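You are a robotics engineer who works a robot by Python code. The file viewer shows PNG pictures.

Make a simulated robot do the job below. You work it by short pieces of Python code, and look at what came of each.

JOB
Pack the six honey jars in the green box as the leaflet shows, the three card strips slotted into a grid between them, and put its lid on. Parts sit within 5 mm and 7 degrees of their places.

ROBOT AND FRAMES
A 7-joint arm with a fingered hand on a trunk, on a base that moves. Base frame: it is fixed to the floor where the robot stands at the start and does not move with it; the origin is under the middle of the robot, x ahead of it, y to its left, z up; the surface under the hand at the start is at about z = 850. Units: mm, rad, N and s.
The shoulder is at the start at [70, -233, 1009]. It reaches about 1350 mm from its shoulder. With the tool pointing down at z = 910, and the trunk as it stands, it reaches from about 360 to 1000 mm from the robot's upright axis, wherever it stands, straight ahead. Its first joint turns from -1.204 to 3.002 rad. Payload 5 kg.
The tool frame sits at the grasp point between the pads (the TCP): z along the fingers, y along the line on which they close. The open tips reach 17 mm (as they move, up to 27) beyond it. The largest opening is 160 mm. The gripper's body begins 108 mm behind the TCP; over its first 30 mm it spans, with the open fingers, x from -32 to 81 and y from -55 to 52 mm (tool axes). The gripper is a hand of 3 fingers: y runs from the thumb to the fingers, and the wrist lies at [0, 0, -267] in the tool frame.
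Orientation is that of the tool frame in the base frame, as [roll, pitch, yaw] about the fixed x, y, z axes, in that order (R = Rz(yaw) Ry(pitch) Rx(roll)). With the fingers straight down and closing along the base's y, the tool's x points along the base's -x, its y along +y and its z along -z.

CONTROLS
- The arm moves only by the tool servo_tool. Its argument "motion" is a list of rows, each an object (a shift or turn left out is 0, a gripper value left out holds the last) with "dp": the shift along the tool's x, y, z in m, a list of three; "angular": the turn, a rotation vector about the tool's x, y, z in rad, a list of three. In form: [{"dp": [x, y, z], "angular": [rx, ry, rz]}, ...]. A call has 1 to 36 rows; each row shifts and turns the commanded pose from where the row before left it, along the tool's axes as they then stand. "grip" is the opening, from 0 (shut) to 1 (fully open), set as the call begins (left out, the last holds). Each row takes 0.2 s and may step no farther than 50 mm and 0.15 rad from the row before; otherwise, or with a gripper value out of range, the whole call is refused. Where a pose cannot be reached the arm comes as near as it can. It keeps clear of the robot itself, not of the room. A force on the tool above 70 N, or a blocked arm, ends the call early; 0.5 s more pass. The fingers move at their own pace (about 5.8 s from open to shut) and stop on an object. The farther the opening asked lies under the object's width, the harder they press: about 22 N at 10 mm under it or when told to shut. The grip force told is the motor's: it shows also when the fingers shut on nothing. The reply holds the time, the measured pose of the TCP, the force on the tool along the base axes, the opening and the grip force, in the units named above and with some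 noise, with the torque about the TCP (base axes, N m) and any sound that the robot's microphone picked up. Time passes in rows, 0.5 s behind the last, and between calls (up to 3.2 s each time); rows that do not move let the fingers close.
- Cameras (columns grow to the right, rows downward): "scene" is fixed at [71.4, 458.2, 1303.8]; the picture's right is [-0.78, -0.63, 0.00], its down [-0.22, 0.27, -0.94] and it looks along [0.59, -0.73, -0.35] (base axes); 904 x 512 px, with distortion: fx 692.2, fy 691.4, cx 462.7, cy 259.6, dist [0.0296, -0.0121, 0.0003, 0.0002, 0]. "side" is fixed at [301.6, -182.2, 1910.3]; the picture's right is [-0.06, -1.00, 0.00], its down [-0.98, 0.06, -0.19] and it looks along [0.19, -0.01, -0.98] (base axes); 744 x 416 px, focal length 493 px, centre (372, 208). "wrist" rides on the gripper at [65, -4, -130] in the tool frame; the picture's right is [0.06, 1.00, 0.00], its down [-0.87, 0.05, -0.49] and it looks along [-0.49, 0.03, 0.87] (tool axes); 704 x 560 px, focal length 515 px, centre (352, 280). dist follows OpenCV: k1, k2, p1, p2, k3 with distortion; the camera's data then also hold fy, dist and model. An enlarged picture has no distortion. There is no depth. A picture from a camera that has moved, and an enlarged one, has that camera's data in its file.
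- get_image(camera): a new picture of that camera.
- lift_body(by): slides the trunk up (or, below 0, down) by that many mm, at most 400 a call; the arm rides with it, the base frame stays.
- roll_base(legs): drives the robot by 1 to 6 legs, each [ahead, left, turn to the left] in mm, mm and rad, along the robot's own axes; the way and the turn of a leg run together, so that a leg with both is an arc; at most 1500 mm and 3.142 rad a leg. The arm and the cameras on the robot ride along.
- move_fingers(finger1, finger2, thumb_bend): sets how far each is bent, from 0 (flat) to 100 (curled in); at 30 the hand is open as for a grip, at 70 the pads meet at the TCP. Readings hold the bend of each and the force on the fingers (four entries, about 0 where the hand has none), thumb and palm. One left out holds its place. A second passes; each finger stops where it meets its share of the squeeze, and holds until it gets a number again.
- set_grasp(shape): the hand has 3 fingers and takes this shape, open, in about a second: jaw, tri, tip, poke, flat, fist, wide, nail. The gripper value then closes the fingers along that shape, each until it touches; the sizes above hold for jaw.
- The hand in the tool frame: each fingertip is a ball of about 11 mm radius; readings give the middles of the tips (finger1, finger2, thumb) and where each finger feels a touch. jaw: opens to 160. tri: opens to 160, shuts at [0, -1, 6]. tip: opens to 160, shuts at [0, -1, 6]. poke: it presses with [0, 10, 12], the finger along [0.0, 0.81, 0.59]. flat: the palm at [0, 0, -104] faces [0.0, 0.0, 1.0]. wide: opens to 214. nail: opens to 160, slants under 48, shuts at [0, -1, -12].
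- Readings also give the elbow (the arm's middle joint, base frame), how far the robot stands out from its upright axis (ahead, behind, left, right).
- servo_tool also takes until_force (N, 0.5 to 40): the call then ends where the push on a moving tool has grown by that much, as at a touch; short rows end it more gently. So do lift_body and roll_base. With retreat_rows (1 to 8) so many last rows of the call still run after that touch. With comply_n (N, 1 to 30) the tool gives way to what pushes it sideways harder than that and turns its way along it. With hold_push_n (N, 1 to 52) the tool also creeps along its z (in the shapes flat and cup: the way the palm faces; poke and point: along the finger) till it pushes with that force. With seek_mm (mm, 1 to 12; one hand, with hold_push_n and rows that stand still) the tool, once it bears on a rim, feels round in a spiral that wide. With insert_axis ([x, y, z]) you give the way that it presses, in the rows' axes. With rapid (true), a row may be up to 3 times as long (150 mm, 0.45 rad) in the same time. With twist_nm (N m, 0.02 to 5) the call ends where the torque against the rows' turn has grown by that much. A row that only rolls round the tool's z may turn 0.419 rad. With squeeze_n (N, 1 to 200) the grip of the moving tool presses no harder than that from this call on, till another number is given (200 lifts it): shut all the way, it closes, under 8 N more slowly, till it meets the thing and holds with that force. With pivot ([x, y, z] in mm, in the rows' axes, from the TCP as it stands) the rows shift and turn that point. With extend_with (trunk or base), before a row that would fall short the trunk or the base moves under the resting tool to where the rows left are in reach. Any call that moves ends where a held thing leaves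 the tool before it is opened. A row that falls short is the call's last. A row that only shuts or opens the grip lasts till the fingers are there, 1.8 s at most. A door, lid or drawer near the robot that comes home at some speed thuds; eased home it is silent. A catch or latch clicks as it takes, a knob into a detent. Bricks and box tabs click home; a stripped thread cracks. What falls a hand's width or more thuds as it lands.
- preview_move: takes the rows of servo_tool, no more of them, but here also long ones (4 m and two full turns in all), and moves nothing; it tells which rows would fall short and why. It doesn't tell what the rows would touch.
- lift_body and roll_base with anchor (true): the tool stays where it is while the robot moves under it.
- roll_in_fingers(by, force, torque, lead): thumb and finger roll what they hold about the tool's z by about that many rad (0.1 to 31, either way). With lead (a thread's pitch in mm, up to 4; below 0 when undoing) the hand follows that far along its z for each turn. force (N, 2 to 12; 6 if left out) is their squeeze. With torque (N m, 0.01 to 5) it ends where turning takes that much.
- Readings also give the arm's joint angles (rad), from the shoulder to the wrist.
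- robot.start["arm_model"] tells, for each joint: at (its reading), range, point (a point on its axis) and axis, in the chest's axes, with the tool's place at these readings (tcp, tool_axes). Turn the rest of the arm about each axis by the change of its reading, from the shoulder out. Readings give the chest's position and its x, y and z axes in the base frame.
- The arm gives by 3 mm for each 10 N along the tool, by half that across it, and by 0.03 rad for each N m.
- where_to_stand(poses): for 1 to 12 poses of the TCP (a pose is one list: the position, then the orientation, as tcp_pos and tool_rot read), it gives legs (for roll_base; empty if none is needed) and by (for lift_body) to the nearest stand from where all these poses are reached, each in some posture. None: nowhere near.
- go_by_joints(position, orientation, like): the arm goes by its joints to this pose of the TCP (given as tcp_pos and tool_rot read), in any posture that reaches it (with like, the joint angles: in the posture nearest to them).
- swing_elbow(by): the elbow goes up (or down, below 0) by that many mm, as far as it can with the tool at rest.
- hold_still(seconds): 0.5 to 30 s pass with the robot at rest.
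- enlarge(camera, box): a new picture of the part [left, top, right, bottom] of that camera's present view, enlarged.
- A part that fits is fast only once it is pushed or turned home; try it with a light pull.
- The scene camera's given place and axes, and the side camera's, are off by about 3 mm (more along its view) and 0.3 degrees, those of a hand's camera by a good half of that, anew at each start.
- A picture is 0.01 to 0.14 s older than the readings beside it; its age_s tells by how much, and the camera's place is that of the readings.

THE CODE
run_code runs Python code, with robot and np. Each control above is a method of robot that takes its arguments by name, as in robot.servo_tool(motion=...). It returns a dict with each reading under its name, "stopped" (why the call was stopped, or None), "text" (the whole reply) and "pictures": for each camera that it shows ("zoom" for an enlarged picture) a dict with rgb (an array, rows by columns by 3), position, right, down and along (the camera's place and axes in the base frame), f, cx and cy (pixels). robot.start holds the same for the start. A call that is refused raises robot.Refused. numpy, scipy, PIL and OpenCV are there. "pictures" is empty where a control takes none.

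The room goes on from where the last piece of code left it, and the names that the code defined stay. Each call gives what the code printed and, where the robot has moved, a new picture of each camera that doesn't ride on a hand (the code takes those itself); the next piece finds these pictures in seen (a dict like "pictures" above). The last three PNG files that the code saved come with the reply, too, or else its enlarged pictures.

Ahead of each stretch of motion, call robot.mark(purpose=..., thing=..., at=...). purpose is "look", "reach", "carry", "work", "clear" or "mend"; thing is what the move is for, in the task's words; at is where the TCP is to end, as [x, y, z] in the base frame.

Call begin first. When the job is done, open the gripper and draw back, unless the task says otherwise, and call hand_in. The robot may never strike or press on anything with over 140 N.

Request:
begin()

```text
The code runs in /workdir/runs/start0.
t: 0.0
tcp_pos: [618.6, -316.5, 1140.3]
tool_rot: [3.141, -0.002, -3.141]
ft_force: [-0.1, -0.2, 0.5]
moment: [0.02, 0.0, 0.04]
width: 160.1
finger_force: 0.0
shape: jaw
bend: [30.0, 30.0, 30.0]
finger forces: [0.1, 0.1, 0.0, 0.1, 0.0, 0.1]
fingertips: [[14.9, 90.6, 6.4], [-15.4, 89.4, 7.2], [0.0, -92.5, 5.2]]
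joint angles: [-0.26, 2.564, 0.681, 1.834, -1.431, 0.951, 0.827]
elbow: [221.5, -521.2, 1468.1]
trunk travel left (down, up): [-399.0, 541.0]
robot x, y, heading: [0.7, -1.7, 0.001]
stands out: [683.0, 280.0, 280.0, 626.0]
chest position: [2.0, -4.5, 1008.0]
chest axes: [[1.0, 0.0, -0.0029], [0.0, 1.0, 0.004], [0.0029, -0.004, 1.0]]
at 0 s; pictures: scene, side
```

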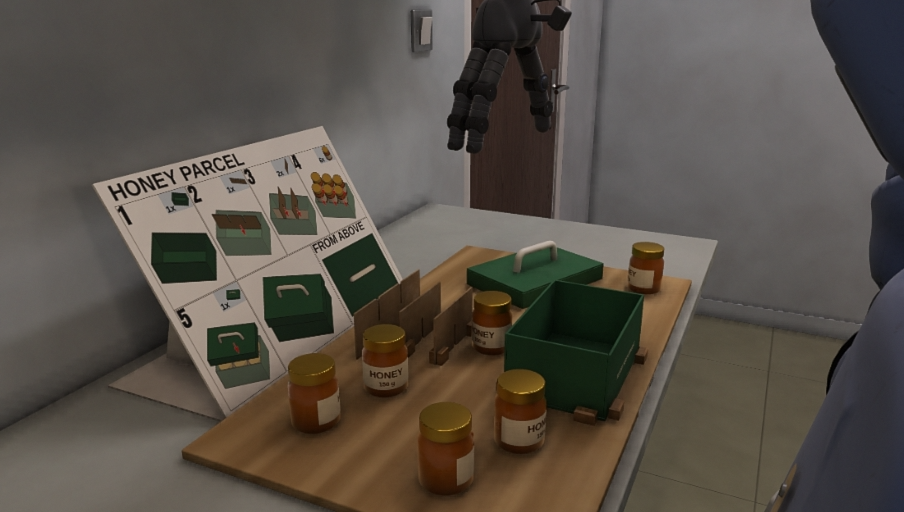

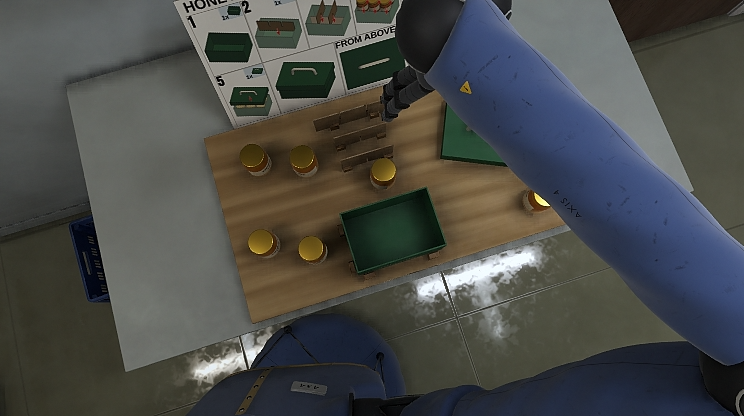

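```python
from PIL import Image
import json
def save(p,name):
    Image.fromarray(np.asarray(p['rgb']).astype(np.uint8)).save(name)
print(robot.start.keys())
print(robot.start['arm_model'])
r=robot.enlarge(camera='scene',box=[90,120,270,300]); save(r['pictures']['zoom'],'a.png')
r=robot.enlarge(camera='scene',box=[230,120,410,300]); save(r['pictures']['zoom'],'b.png')
r=robot.enlarge(camera='scene',box=[160,220,420,420]); save(r['pictures']['zoom'],'c.png')
print(r['text']); print({k:v for k,v in r['pictures']['zoom'].items() if k!='rgb'})
```

```text
dict_keys(['stopped', 'text', 't', 'tcp_pos', 'tool_rot', 'ft_force', 'moment', 'width', 'finger_force', 'shape', 'bend', 'finger forces', 'fingertips', 'joint angles', 'elbow', 'trunk travel left (down, up)', 'robot x, y, heading', 'stands out', 'chest position', 'chest axes', 'pictures', 'arm_model'])
{'at': [-0.25918, 2.56319, 0.68138, 1.83417, -1.431, 0.9512, 0.82729], 'range': [[-1.15192, 2.96706], [-0.40143, 2.56563], [-2.56563, 2.56563], [0.03491, 2.51327], [-1.46608, 1.46608], [-2.00713, 2.00713], [-3.00197, 3.00197]], 'point': [[67.1, -141.3, 1.3], [67.1, -229.2, 1.6], [102.8, -320.8, 138.5], [217.9, -514.5, 462.8], [553.9, -252.9, 458.9], [610.6, -305.3, 404.8], [610.8, -305.7, 349.8]], 'axis': [[0.0, -1.0, 0.004], [-0.9673, 0.001, 0.2535], [0.2123, -0.5435, 0.8121], [-0.5016, 0.6526, 0.5679], [0.4232, -0.3874, 0.819], [0.6773, 0.7357, -0.002], [0.0049, -0.0072, -1.0]], 'slides': [False, False, False, False, False, False, False], 'tcp': [611.9, -307.2, 138.1], 'tool_axes': [[-1.0, 0.0005, -0.0049], [0.0005, 1.0, -0.0072], [0.0049, -0.0072, -1.0]]}
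2.57 times; it has an f, cx and cy of its own
{'position': array([  71.4,  458.2, 1303.8]), 'right': array([-0.7762, -0.6304,  0.    ]), 'down': array([-0.2227,  0.2742, -0.9355]), 'along': array([ 0.5898, -0.7262, -0.3533]), 'f': 1775.6, 'cx': 893.0, 'cy': 101.5, 'age_s': 0.104}
at 0 s; pictures: a.png, b.png, c.png
```

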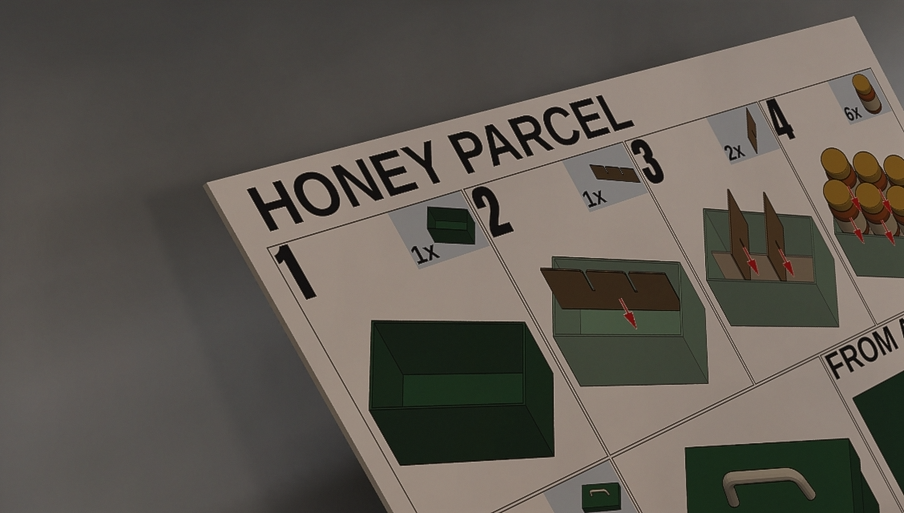

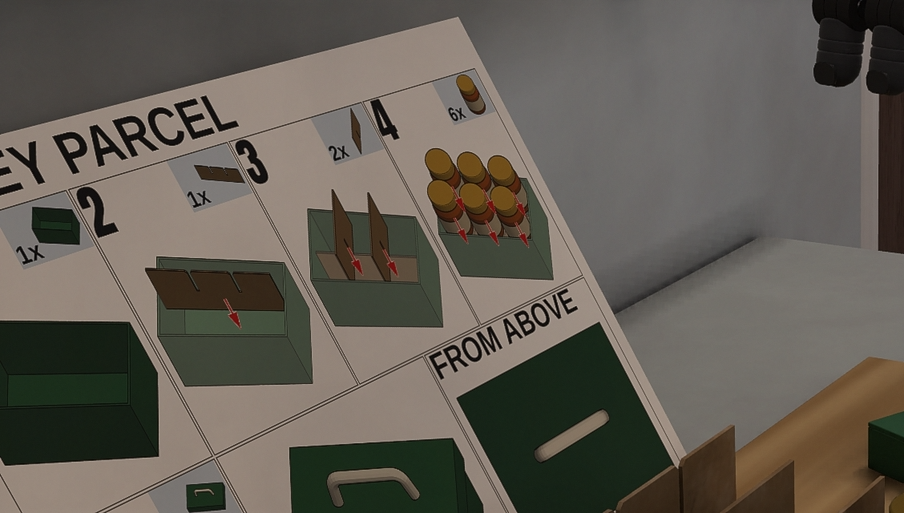

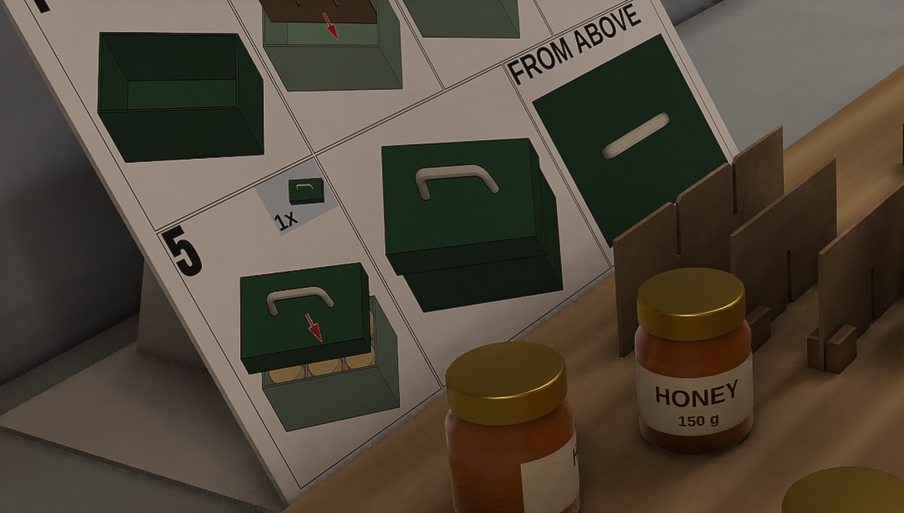

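```python
Z={}
def zoom(cam,box,name):
    r=robot.enlarge(camera=cam,box=box); p=r['pictures']['zoom']; Z[name]=p; save(p,name+'.png')
    print(name,p['rgb'].shape,{k:v for k,v in p.items() if k!='rgb'})
    return p
zoom('scene',[340,260,520,380],'s_strips')
zoom('side',[300,90,420,190],'t_strips')
zoom('side',[325,175,465,285],'t_box');
```

```text
s_strips (513, 904, 3) {'position': array([  71.4,  458.2, 1303.8]), 'right': array([-0.7762, -0.6304,  0.    ]), 'down': array([-0.2227,  0.2742, -0.9355]), 'along': array([ 0.5898, -0.7262, -0.3533]), 'f': 2957.7, 'cx': 591.3, 'cy': -1.9, 'age_s': 0.104}
t_strips (416, 744, 3) {'position': array([ 301.6, -182.2, 1910.3]), 'right': array([-0.0604, -0.9982,  0.    ]), 'down': array([-0.9792,  0.0592, -0.194 ]), 'along': array([ 0.1936, -0.0117, -0.981 ]), 'f': 2049.5, 'cx': 421.9, 'cy': 490.9, 'age_s': 0.082}
t_box (416, 744, 3) {'position': array([ 301.6, -182.2, 1910.3]), 'right': array([-0.0604, -0.9982,  0.    ]), 'down': array([-0.9792,  0.0592, -0.194 ]), 'along': array([ 0.1936, -0.0117, -0.981 ]), 'f': 1863.2, 'cx': 285.0, 'cy': 124.8, 'age_s': 0.082}
at 0 s; pictures: s_strips.png, t_strips.png, t_box.png
```

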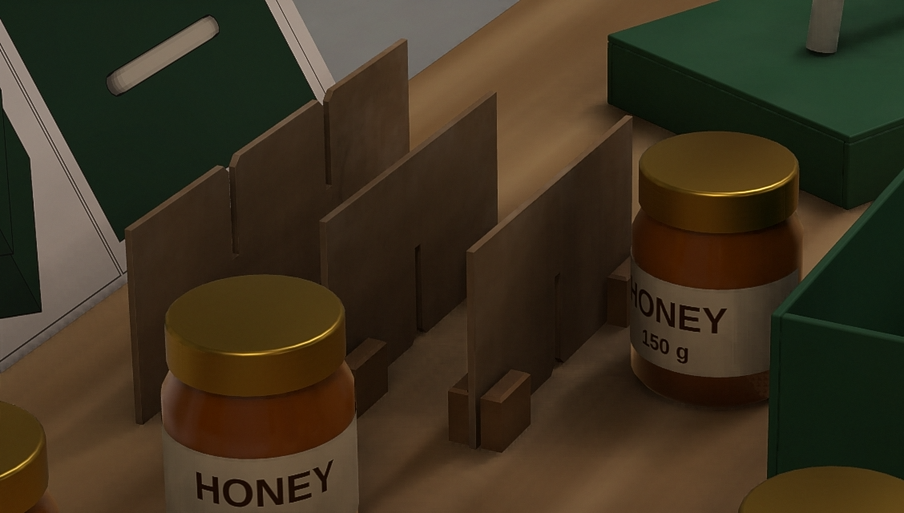

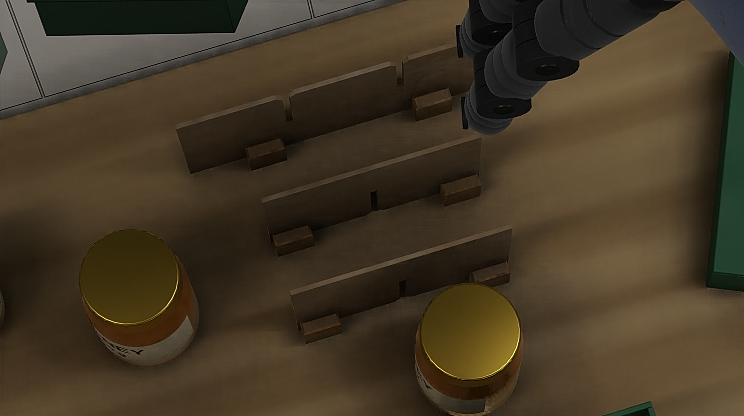

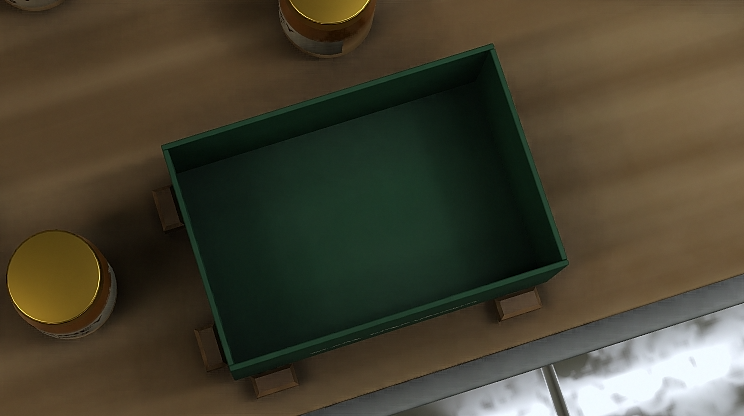

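```python
zoom('scene',[490,265,670,435],'s_box')
zoom('scene',[455,225,675,325],'s_lid')
r=robot.get_image(camera='wrist'); p=r['pictures']['wrist']; Z['w0']=p; save(p,'w0.png'); print({k:v for k,v in p.items() if k!='rgb'})
```

```text
s_box (513, 904, 3) {'position': array([  71.4,  458.2, 1303.8]), 'right': array([-0.7762, -0.6304,  0.    ]), 'down': array([-0.2227,  0.2742, -0.9355]), 'along': array([ 0.5898, -0.7262, -0.3533]), 'f': 2090.7, 'cx': 98.5, 'cy': -16.4, 'age_s': 0.104}
s_lid (513, 904, 3) {'position': array([  71.4,  458.2, 1303.8]), 'right': array([-0.7762, -0.6304,  0.    ]), 'down': array([-0.2227,  0.2742, -0.9355]), 'along': array([ 0.5898, -0.7262, -0.3533]), 'f': 2852.6, 'cx': 31.6, 'cy': 192.9, 'age_s': 0.104}
{'position': array([ 554.3, -320.1, 1270.1]), 'right': array([-6.190e-02,  9.981e-01, -4.000e-04]), 'down': array([0.869 , 0.0542, 0.4917]), 'along': array([ 0.4909,  0.0301, -0.8708]), 'f': 515.0, 'cx': 352.0, 'cy': 280.0, 'age_s': 0.038}
at 0 s; pictures: s_box.png, s_lid.png, w0.png
```

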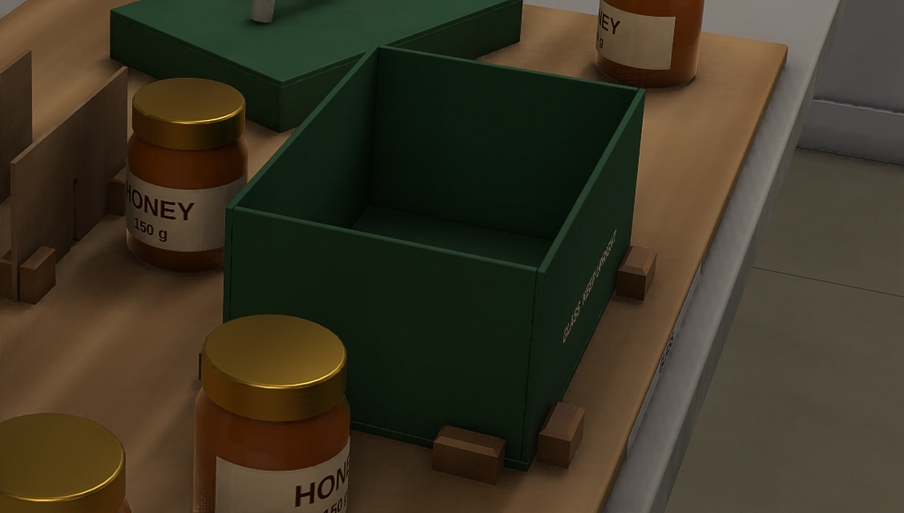

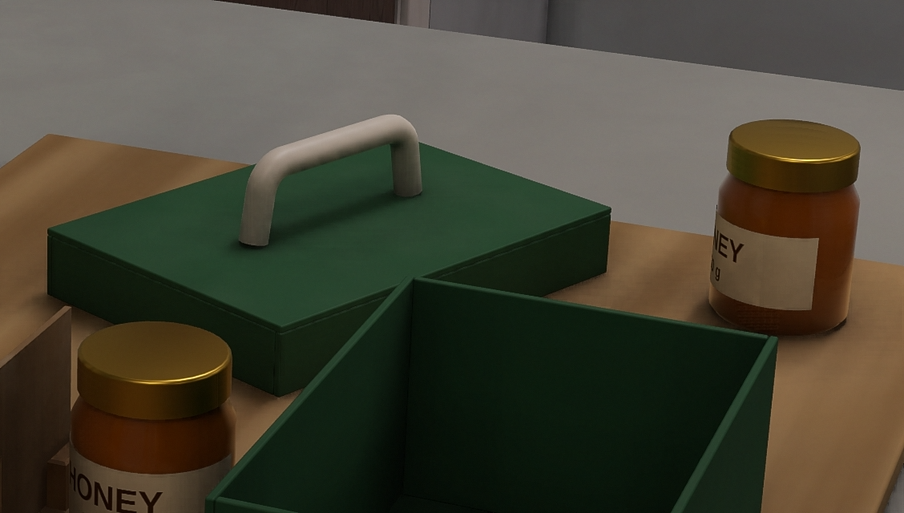

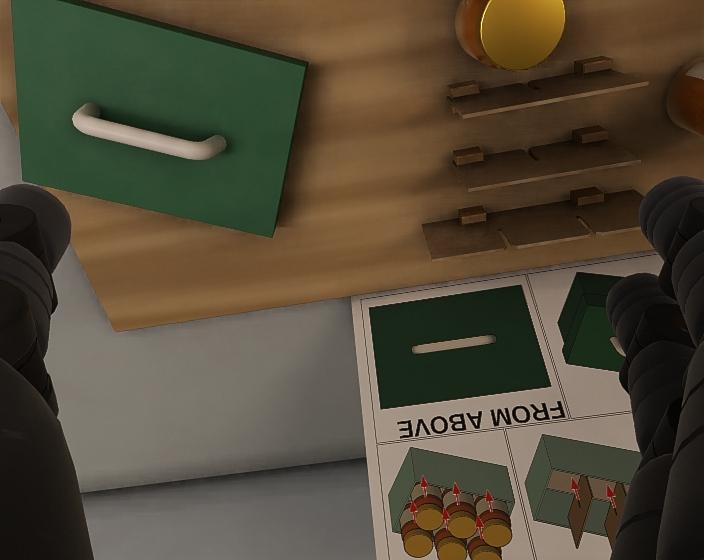

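```python
import cv2
from scipy.spatial.transform import Rotation as Rot
from scipy.optimize import least_squares
np.set_printoptions(precision=2,suppress=True,linewidth=160)
def ray(p,u,v):
    d=np.array(p['along'])+np.array(p['right'])*(u-p['cx'])/p['f']+np.array(p['down'])*(v-p['cy'])/p.get('fy',p['f'])
    return np.array(p['position'],float),d/np.linalg.norm(d)
def proj(p,X):
    X=np.asarray(X,float)-p['position']
    z=X@p['along']
    return np.stack([p['cx']+p['f']*(X@p['right'])/z,p['cy']+p.get('fy',p['f'])*(X@p['down'])/z],-1)
def tri(*obs):
    A=np.zeros((3,3));b=np.zeros(3);R=[]
    for n,u,v in obs:
        o,d=ray(Z[n] if isinstance(n,str) else n,u,v); M=np.eye(3)-np.outer(d,d);A+=M;b+=M@o;R.append((o,M))
    X=np.linalg.solve(A,b)
    return X,np.array([np.linalg.norm(M@(X-o)) for o,M in R])
def onz(n,u,v,z):
    o,d=ray(Z[n] if isinstance(n,str) else n,u,v); return o+d*(z-o[2])/d[2]
print('box')
for a,b in [((226,208),(162,146)),((378,45),(494,44)),((645,89),(568,262)),((540,272),(231,370))]:
    print(tri(('s_box',*a),('t_box',*b)))
print('box bottom',tri(('s_box',528,471),('t_box',235,379)))
print('strips')
print(tri(('s_strips',128,229),('t_strips',177,126)))
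print(tri(('s_strips',405,40),('w0',432,258)))
print(tri(('s_strips',323,220),('t_strips',262,200),('w0',640,160)))
print(tri(('s_strips',494,93),('t_strips',480,138),('w0',469,190)))
print(tri(('s_strips',471,251),('t_strips',291,293),('w0',648,83)))
print(tri(('s_strips',629,116),('t_strips',512,228),('w0',461,115)))
print('bottom',tri(('s_strips',140,423),('t_strips',191,173)))
print('lid')
print(tri(('s_lid',48,230),('w0',273,237)))
print(tri(('s_lid',279,328),('w0',306,66)))
print(tri(('s_lid',423,143),('w0',22,181)))
```

```text
box
(array([ 485.14, -128.21,  941.91]), array([0.11, 0.11]))
(array([ 529.94, -308.33,  940.03]), array([0.44, 0.44]))
(array([ 411.42, -336.86,  940.88]), array([0.45, 0.45]))
(array([ 366.51, -157.72,  942.34]), array([1.05, 1.05]))
box bottom (array([ 365.91, -158.03,  859.1 ]), array([0.01, 0.01]))
strips
(array([691.54, -81.83, 923.83]), array([1.24, 1.24]))
(array([ 727.88, -248.48,  924.04]), array([1.24, 1.24]))
(array([ 645.81, -120.91,  926.91]), array([1.13, 3.89, 3.37]))
(array([ 673.97, -232.36,  924.66]), array([0.71, 3.15, 2.8 ]))
(array([ 596.8 , -132.9 ,  927.17]), array([1.38, 3.61, 3.1 ]))
(array([ 625.  , -245.48,  924.8 ]), array([1.58, 3.27, 3.75]))
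bottom (array([690.61, -81.44, 858.06]), array([0.95, 0.95]))
lid
(array([ 736.33, -373.23,  885.31]), array([1.54, 1.54]))
(array([ 605.04, -347.59,  887.18]), array([2.97, 2.97]))
(array([ 696.84, -577.3 ,  875.44]), array([7.15, 7.15]))
at 0 s; pictures: none, as the robot has not moved
```

```python
def show(p,name,g=0.6,crop=None,s=1):
    a=np.asarray(p['rgb'] if isinstance(p,dict) else p).astype(np.float32)/255
    a=(a**g*255).clip(0,255).astype(np.uint8)
    if crop: a=a[crop[1]:crop[3],crop[0]:crop[2]]
    if s!=1: a=cv2.resize(a,None,fx=s,fy=s,interpolation=cv2.INTER_CUBIC)
    Image.fromarray(a).save(name+'.png')
def zoom(cam,box,name,g=0.6,s=1,sv=True):
    r=robot.enlarge(camera=cam,box=[int(round(x)) for x in box]); p=r['pictures']['zoom']; p['cam']=cam; Z[name]=p
    if sv: show(p,name,g,s=s)
    return p
zoom('wrist',[420,40,660,270],'w0_strips',s=2)
zoom('scene',[345,265,495,350],'s_strips6',s=2)
zoom('side',[298,100,422,169],'t_strips6',s=2);
```

```text
at 0 s; pictures: w0_strips.png, s_strips6.png, t_strips6.png
```

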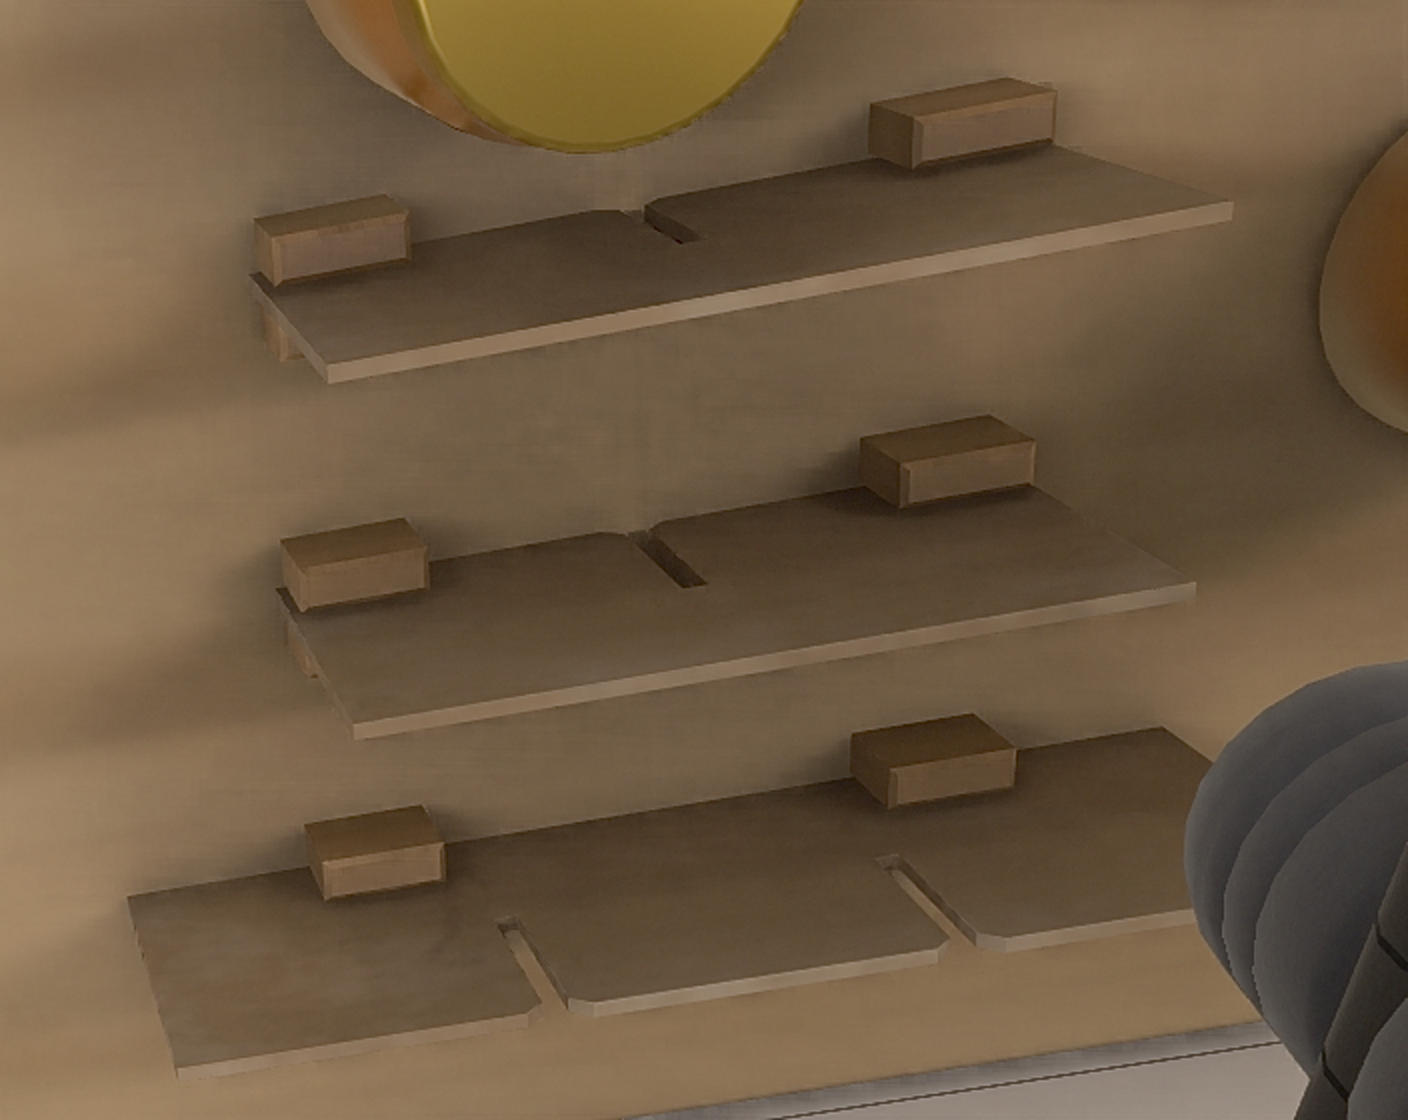

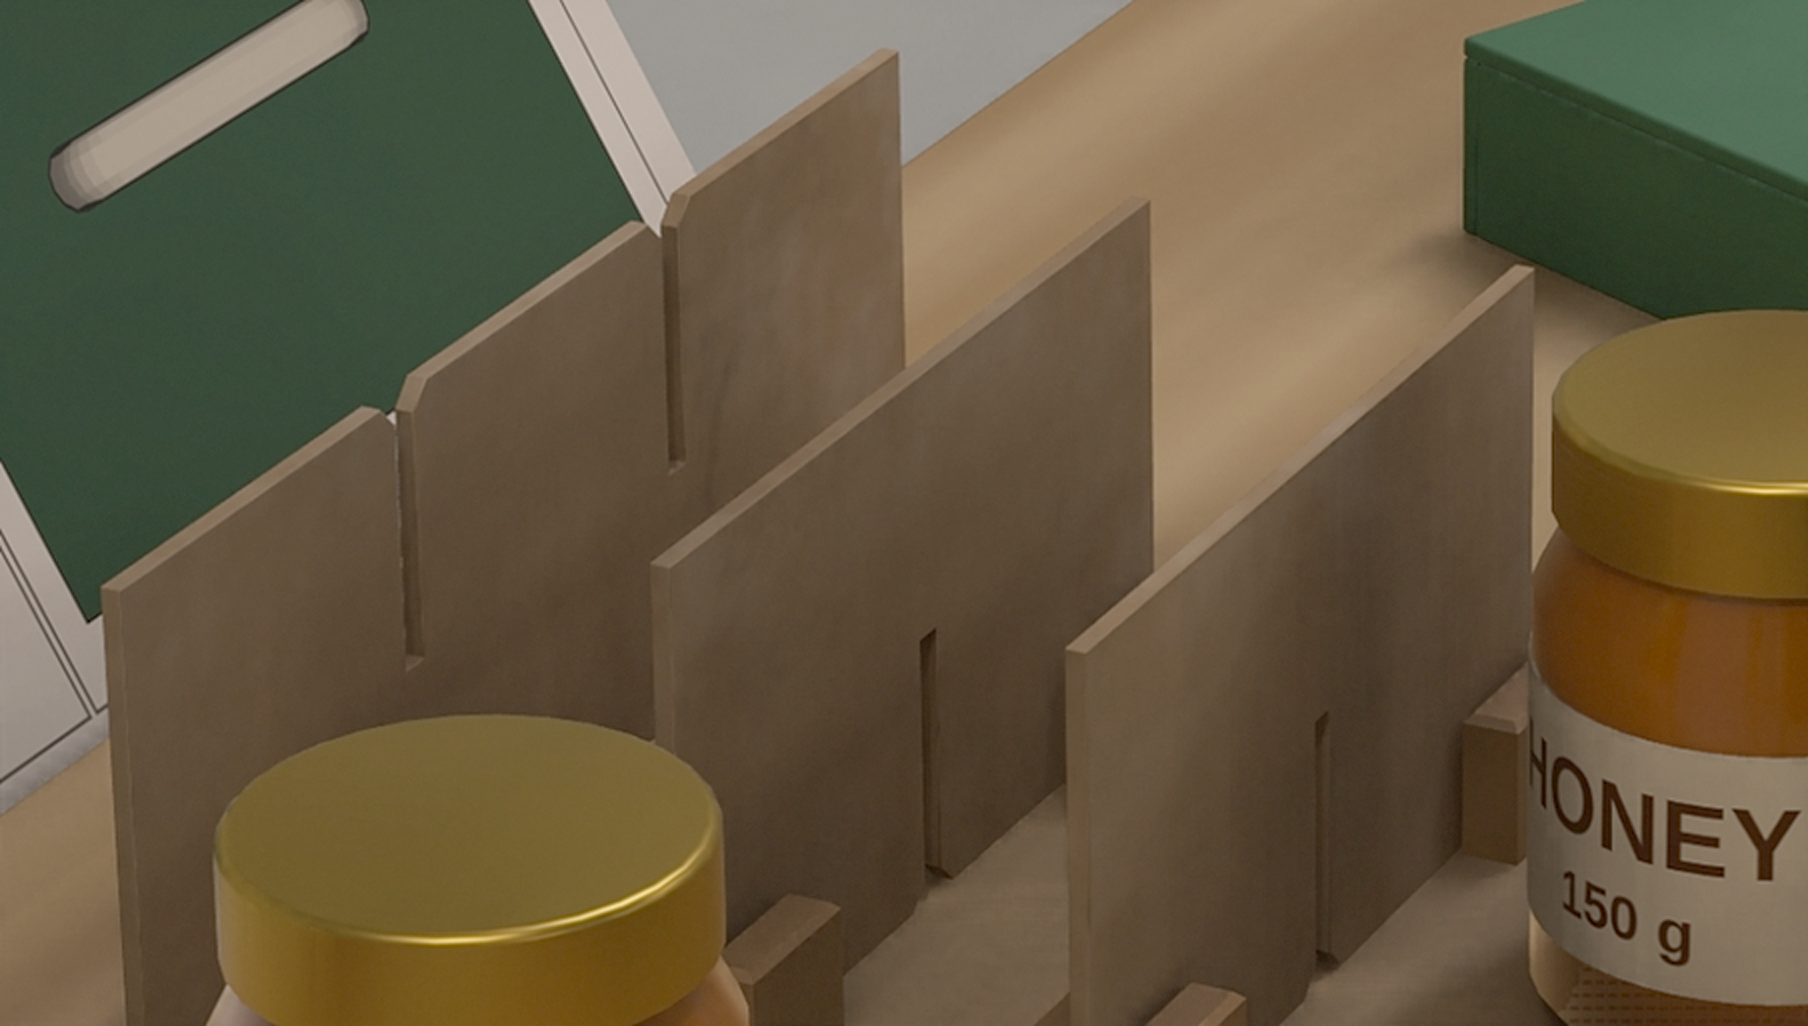

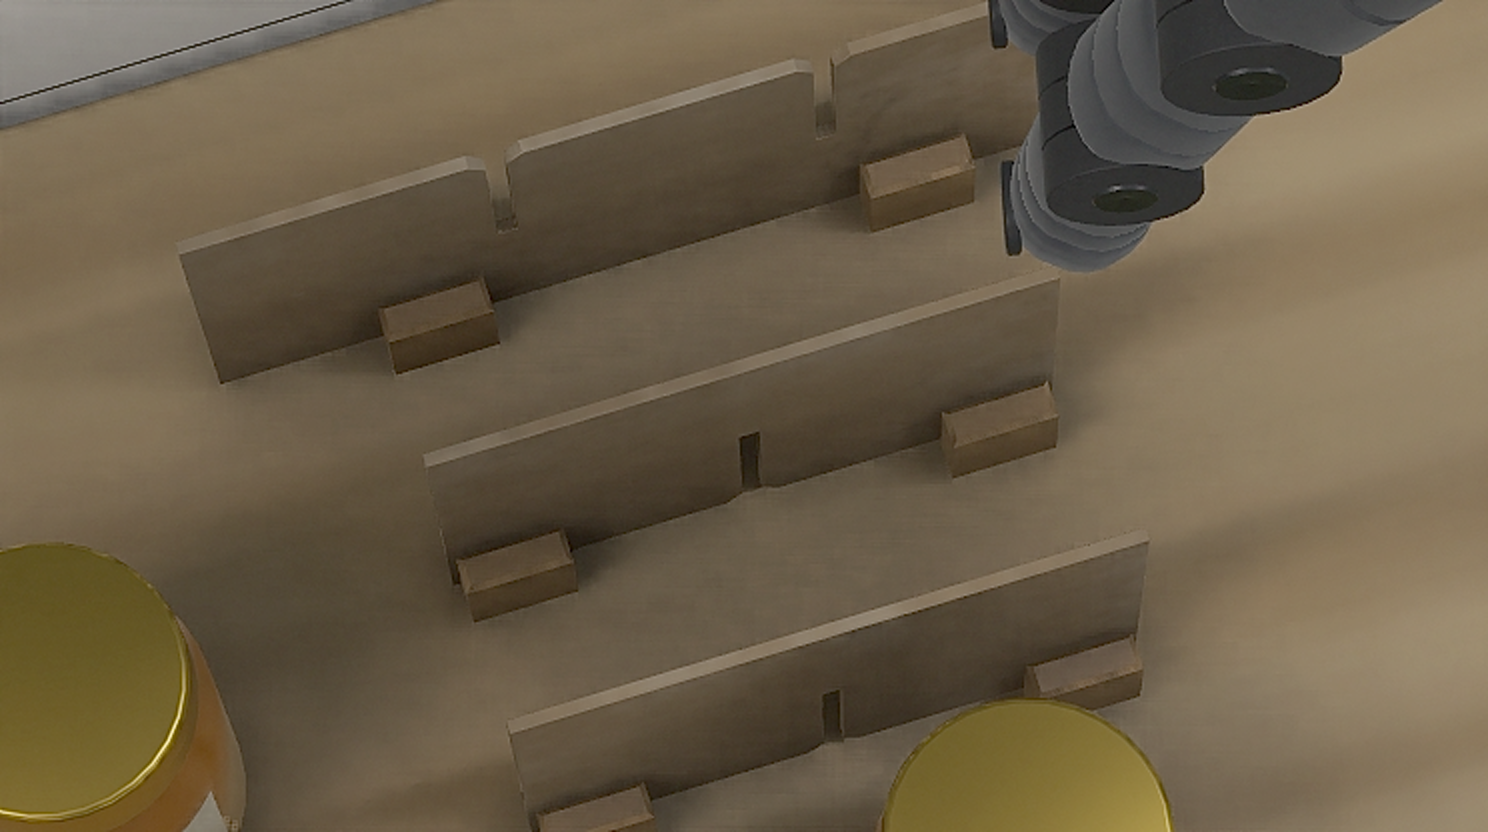

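```python
zoom('side',[332,182,456,278],'t_box6',g=0.45,s=2)
zoom('scene',[500,275,650,360],'s_box6',g=0.45,s=2)
zoom('side',[240,0,364,60],'t_leaf',s=2);
```

```text
at 0 s; pictures: t_box6.png, s_box6.png, t_leaf.png
```

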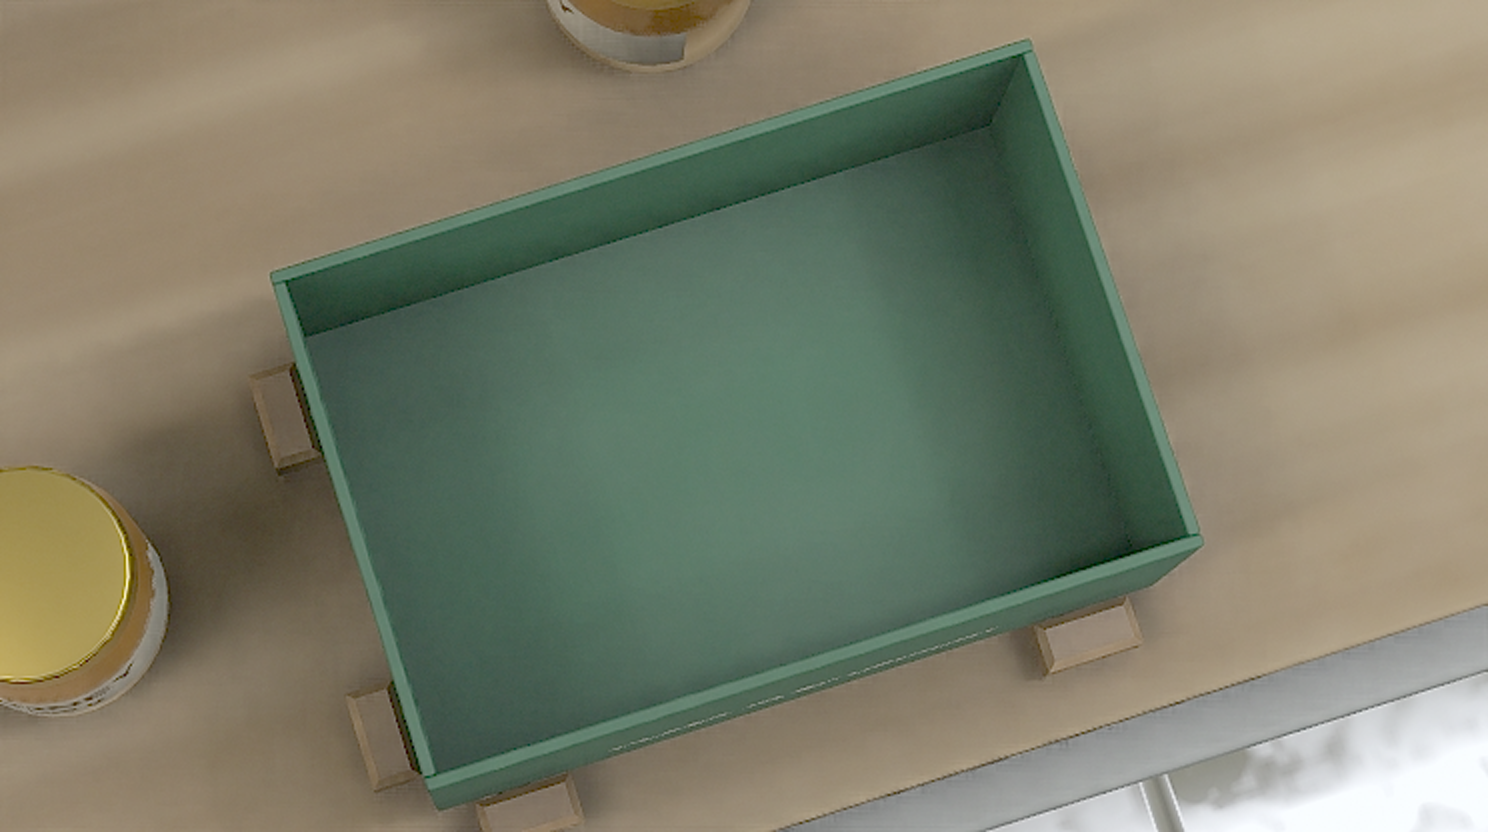

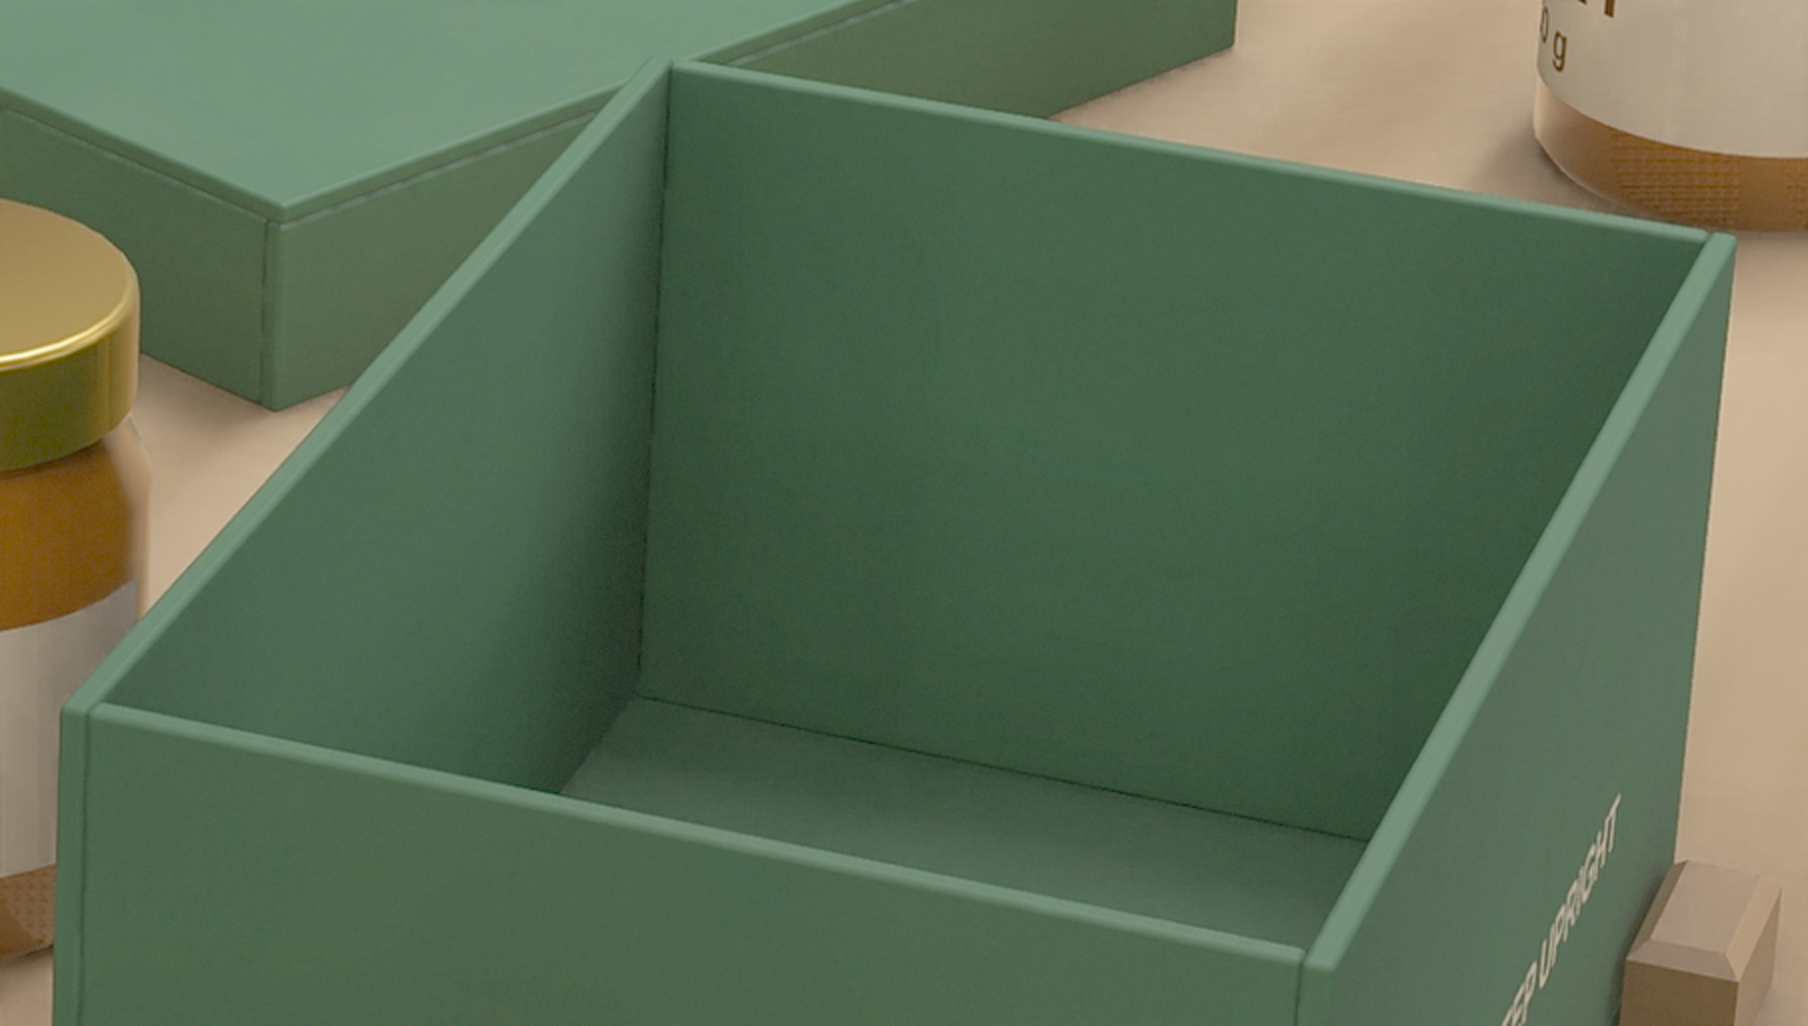

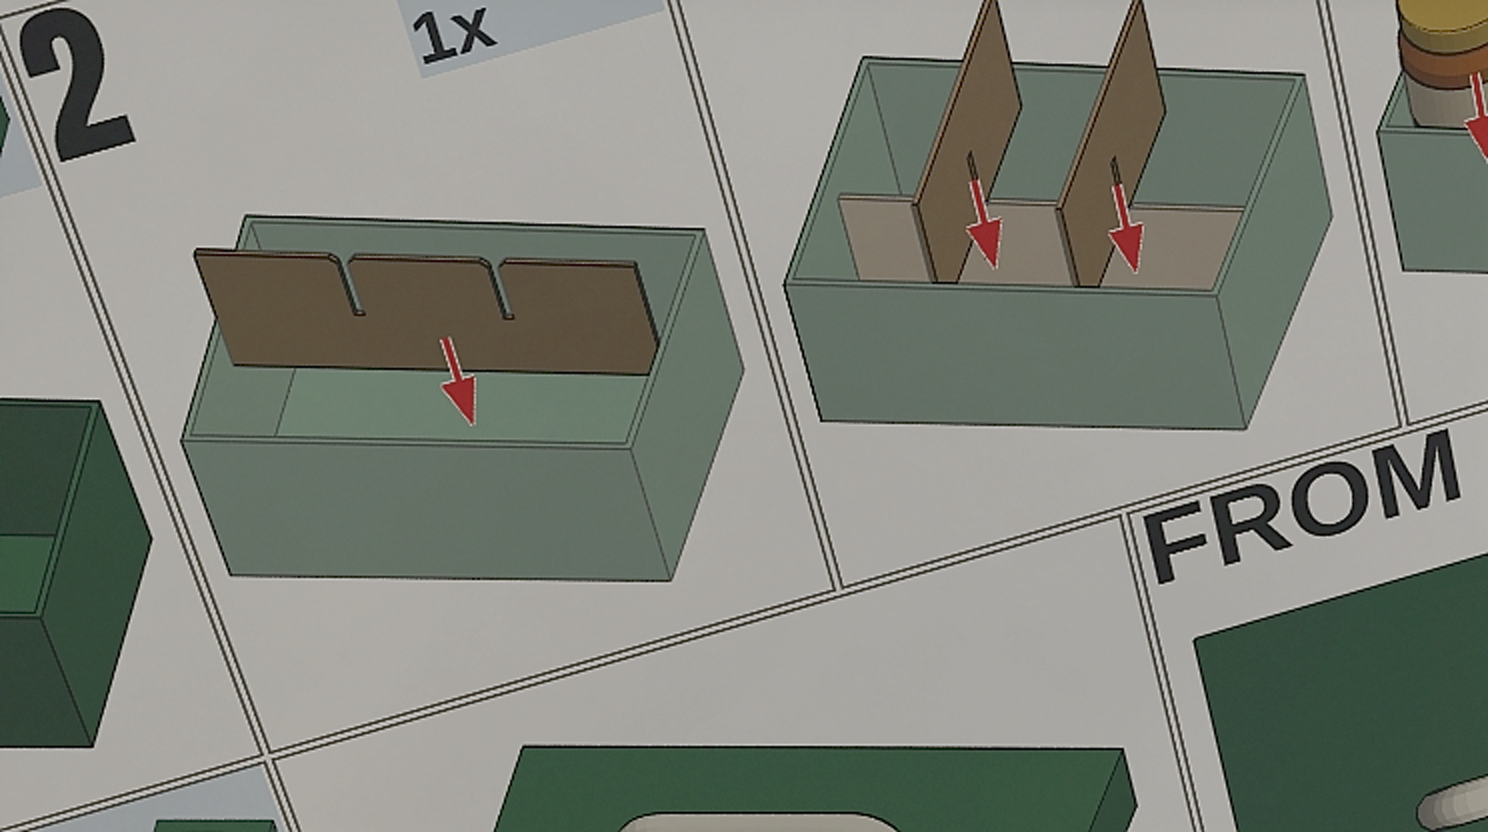

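```python
zoom('scene',[420,0,600,160],'s_hand',g=0.45,s=2)
zoom('scene',[405,360,565,500],'s_jarsN',g=0.6,s=2)
zoom('scene',[275,315,425,440],'s_jarsF',g=0.6,s=2);
```

```text
at 0 s; pictures: s_hand.png, s_jarsN.png, s_jarsF.png
```

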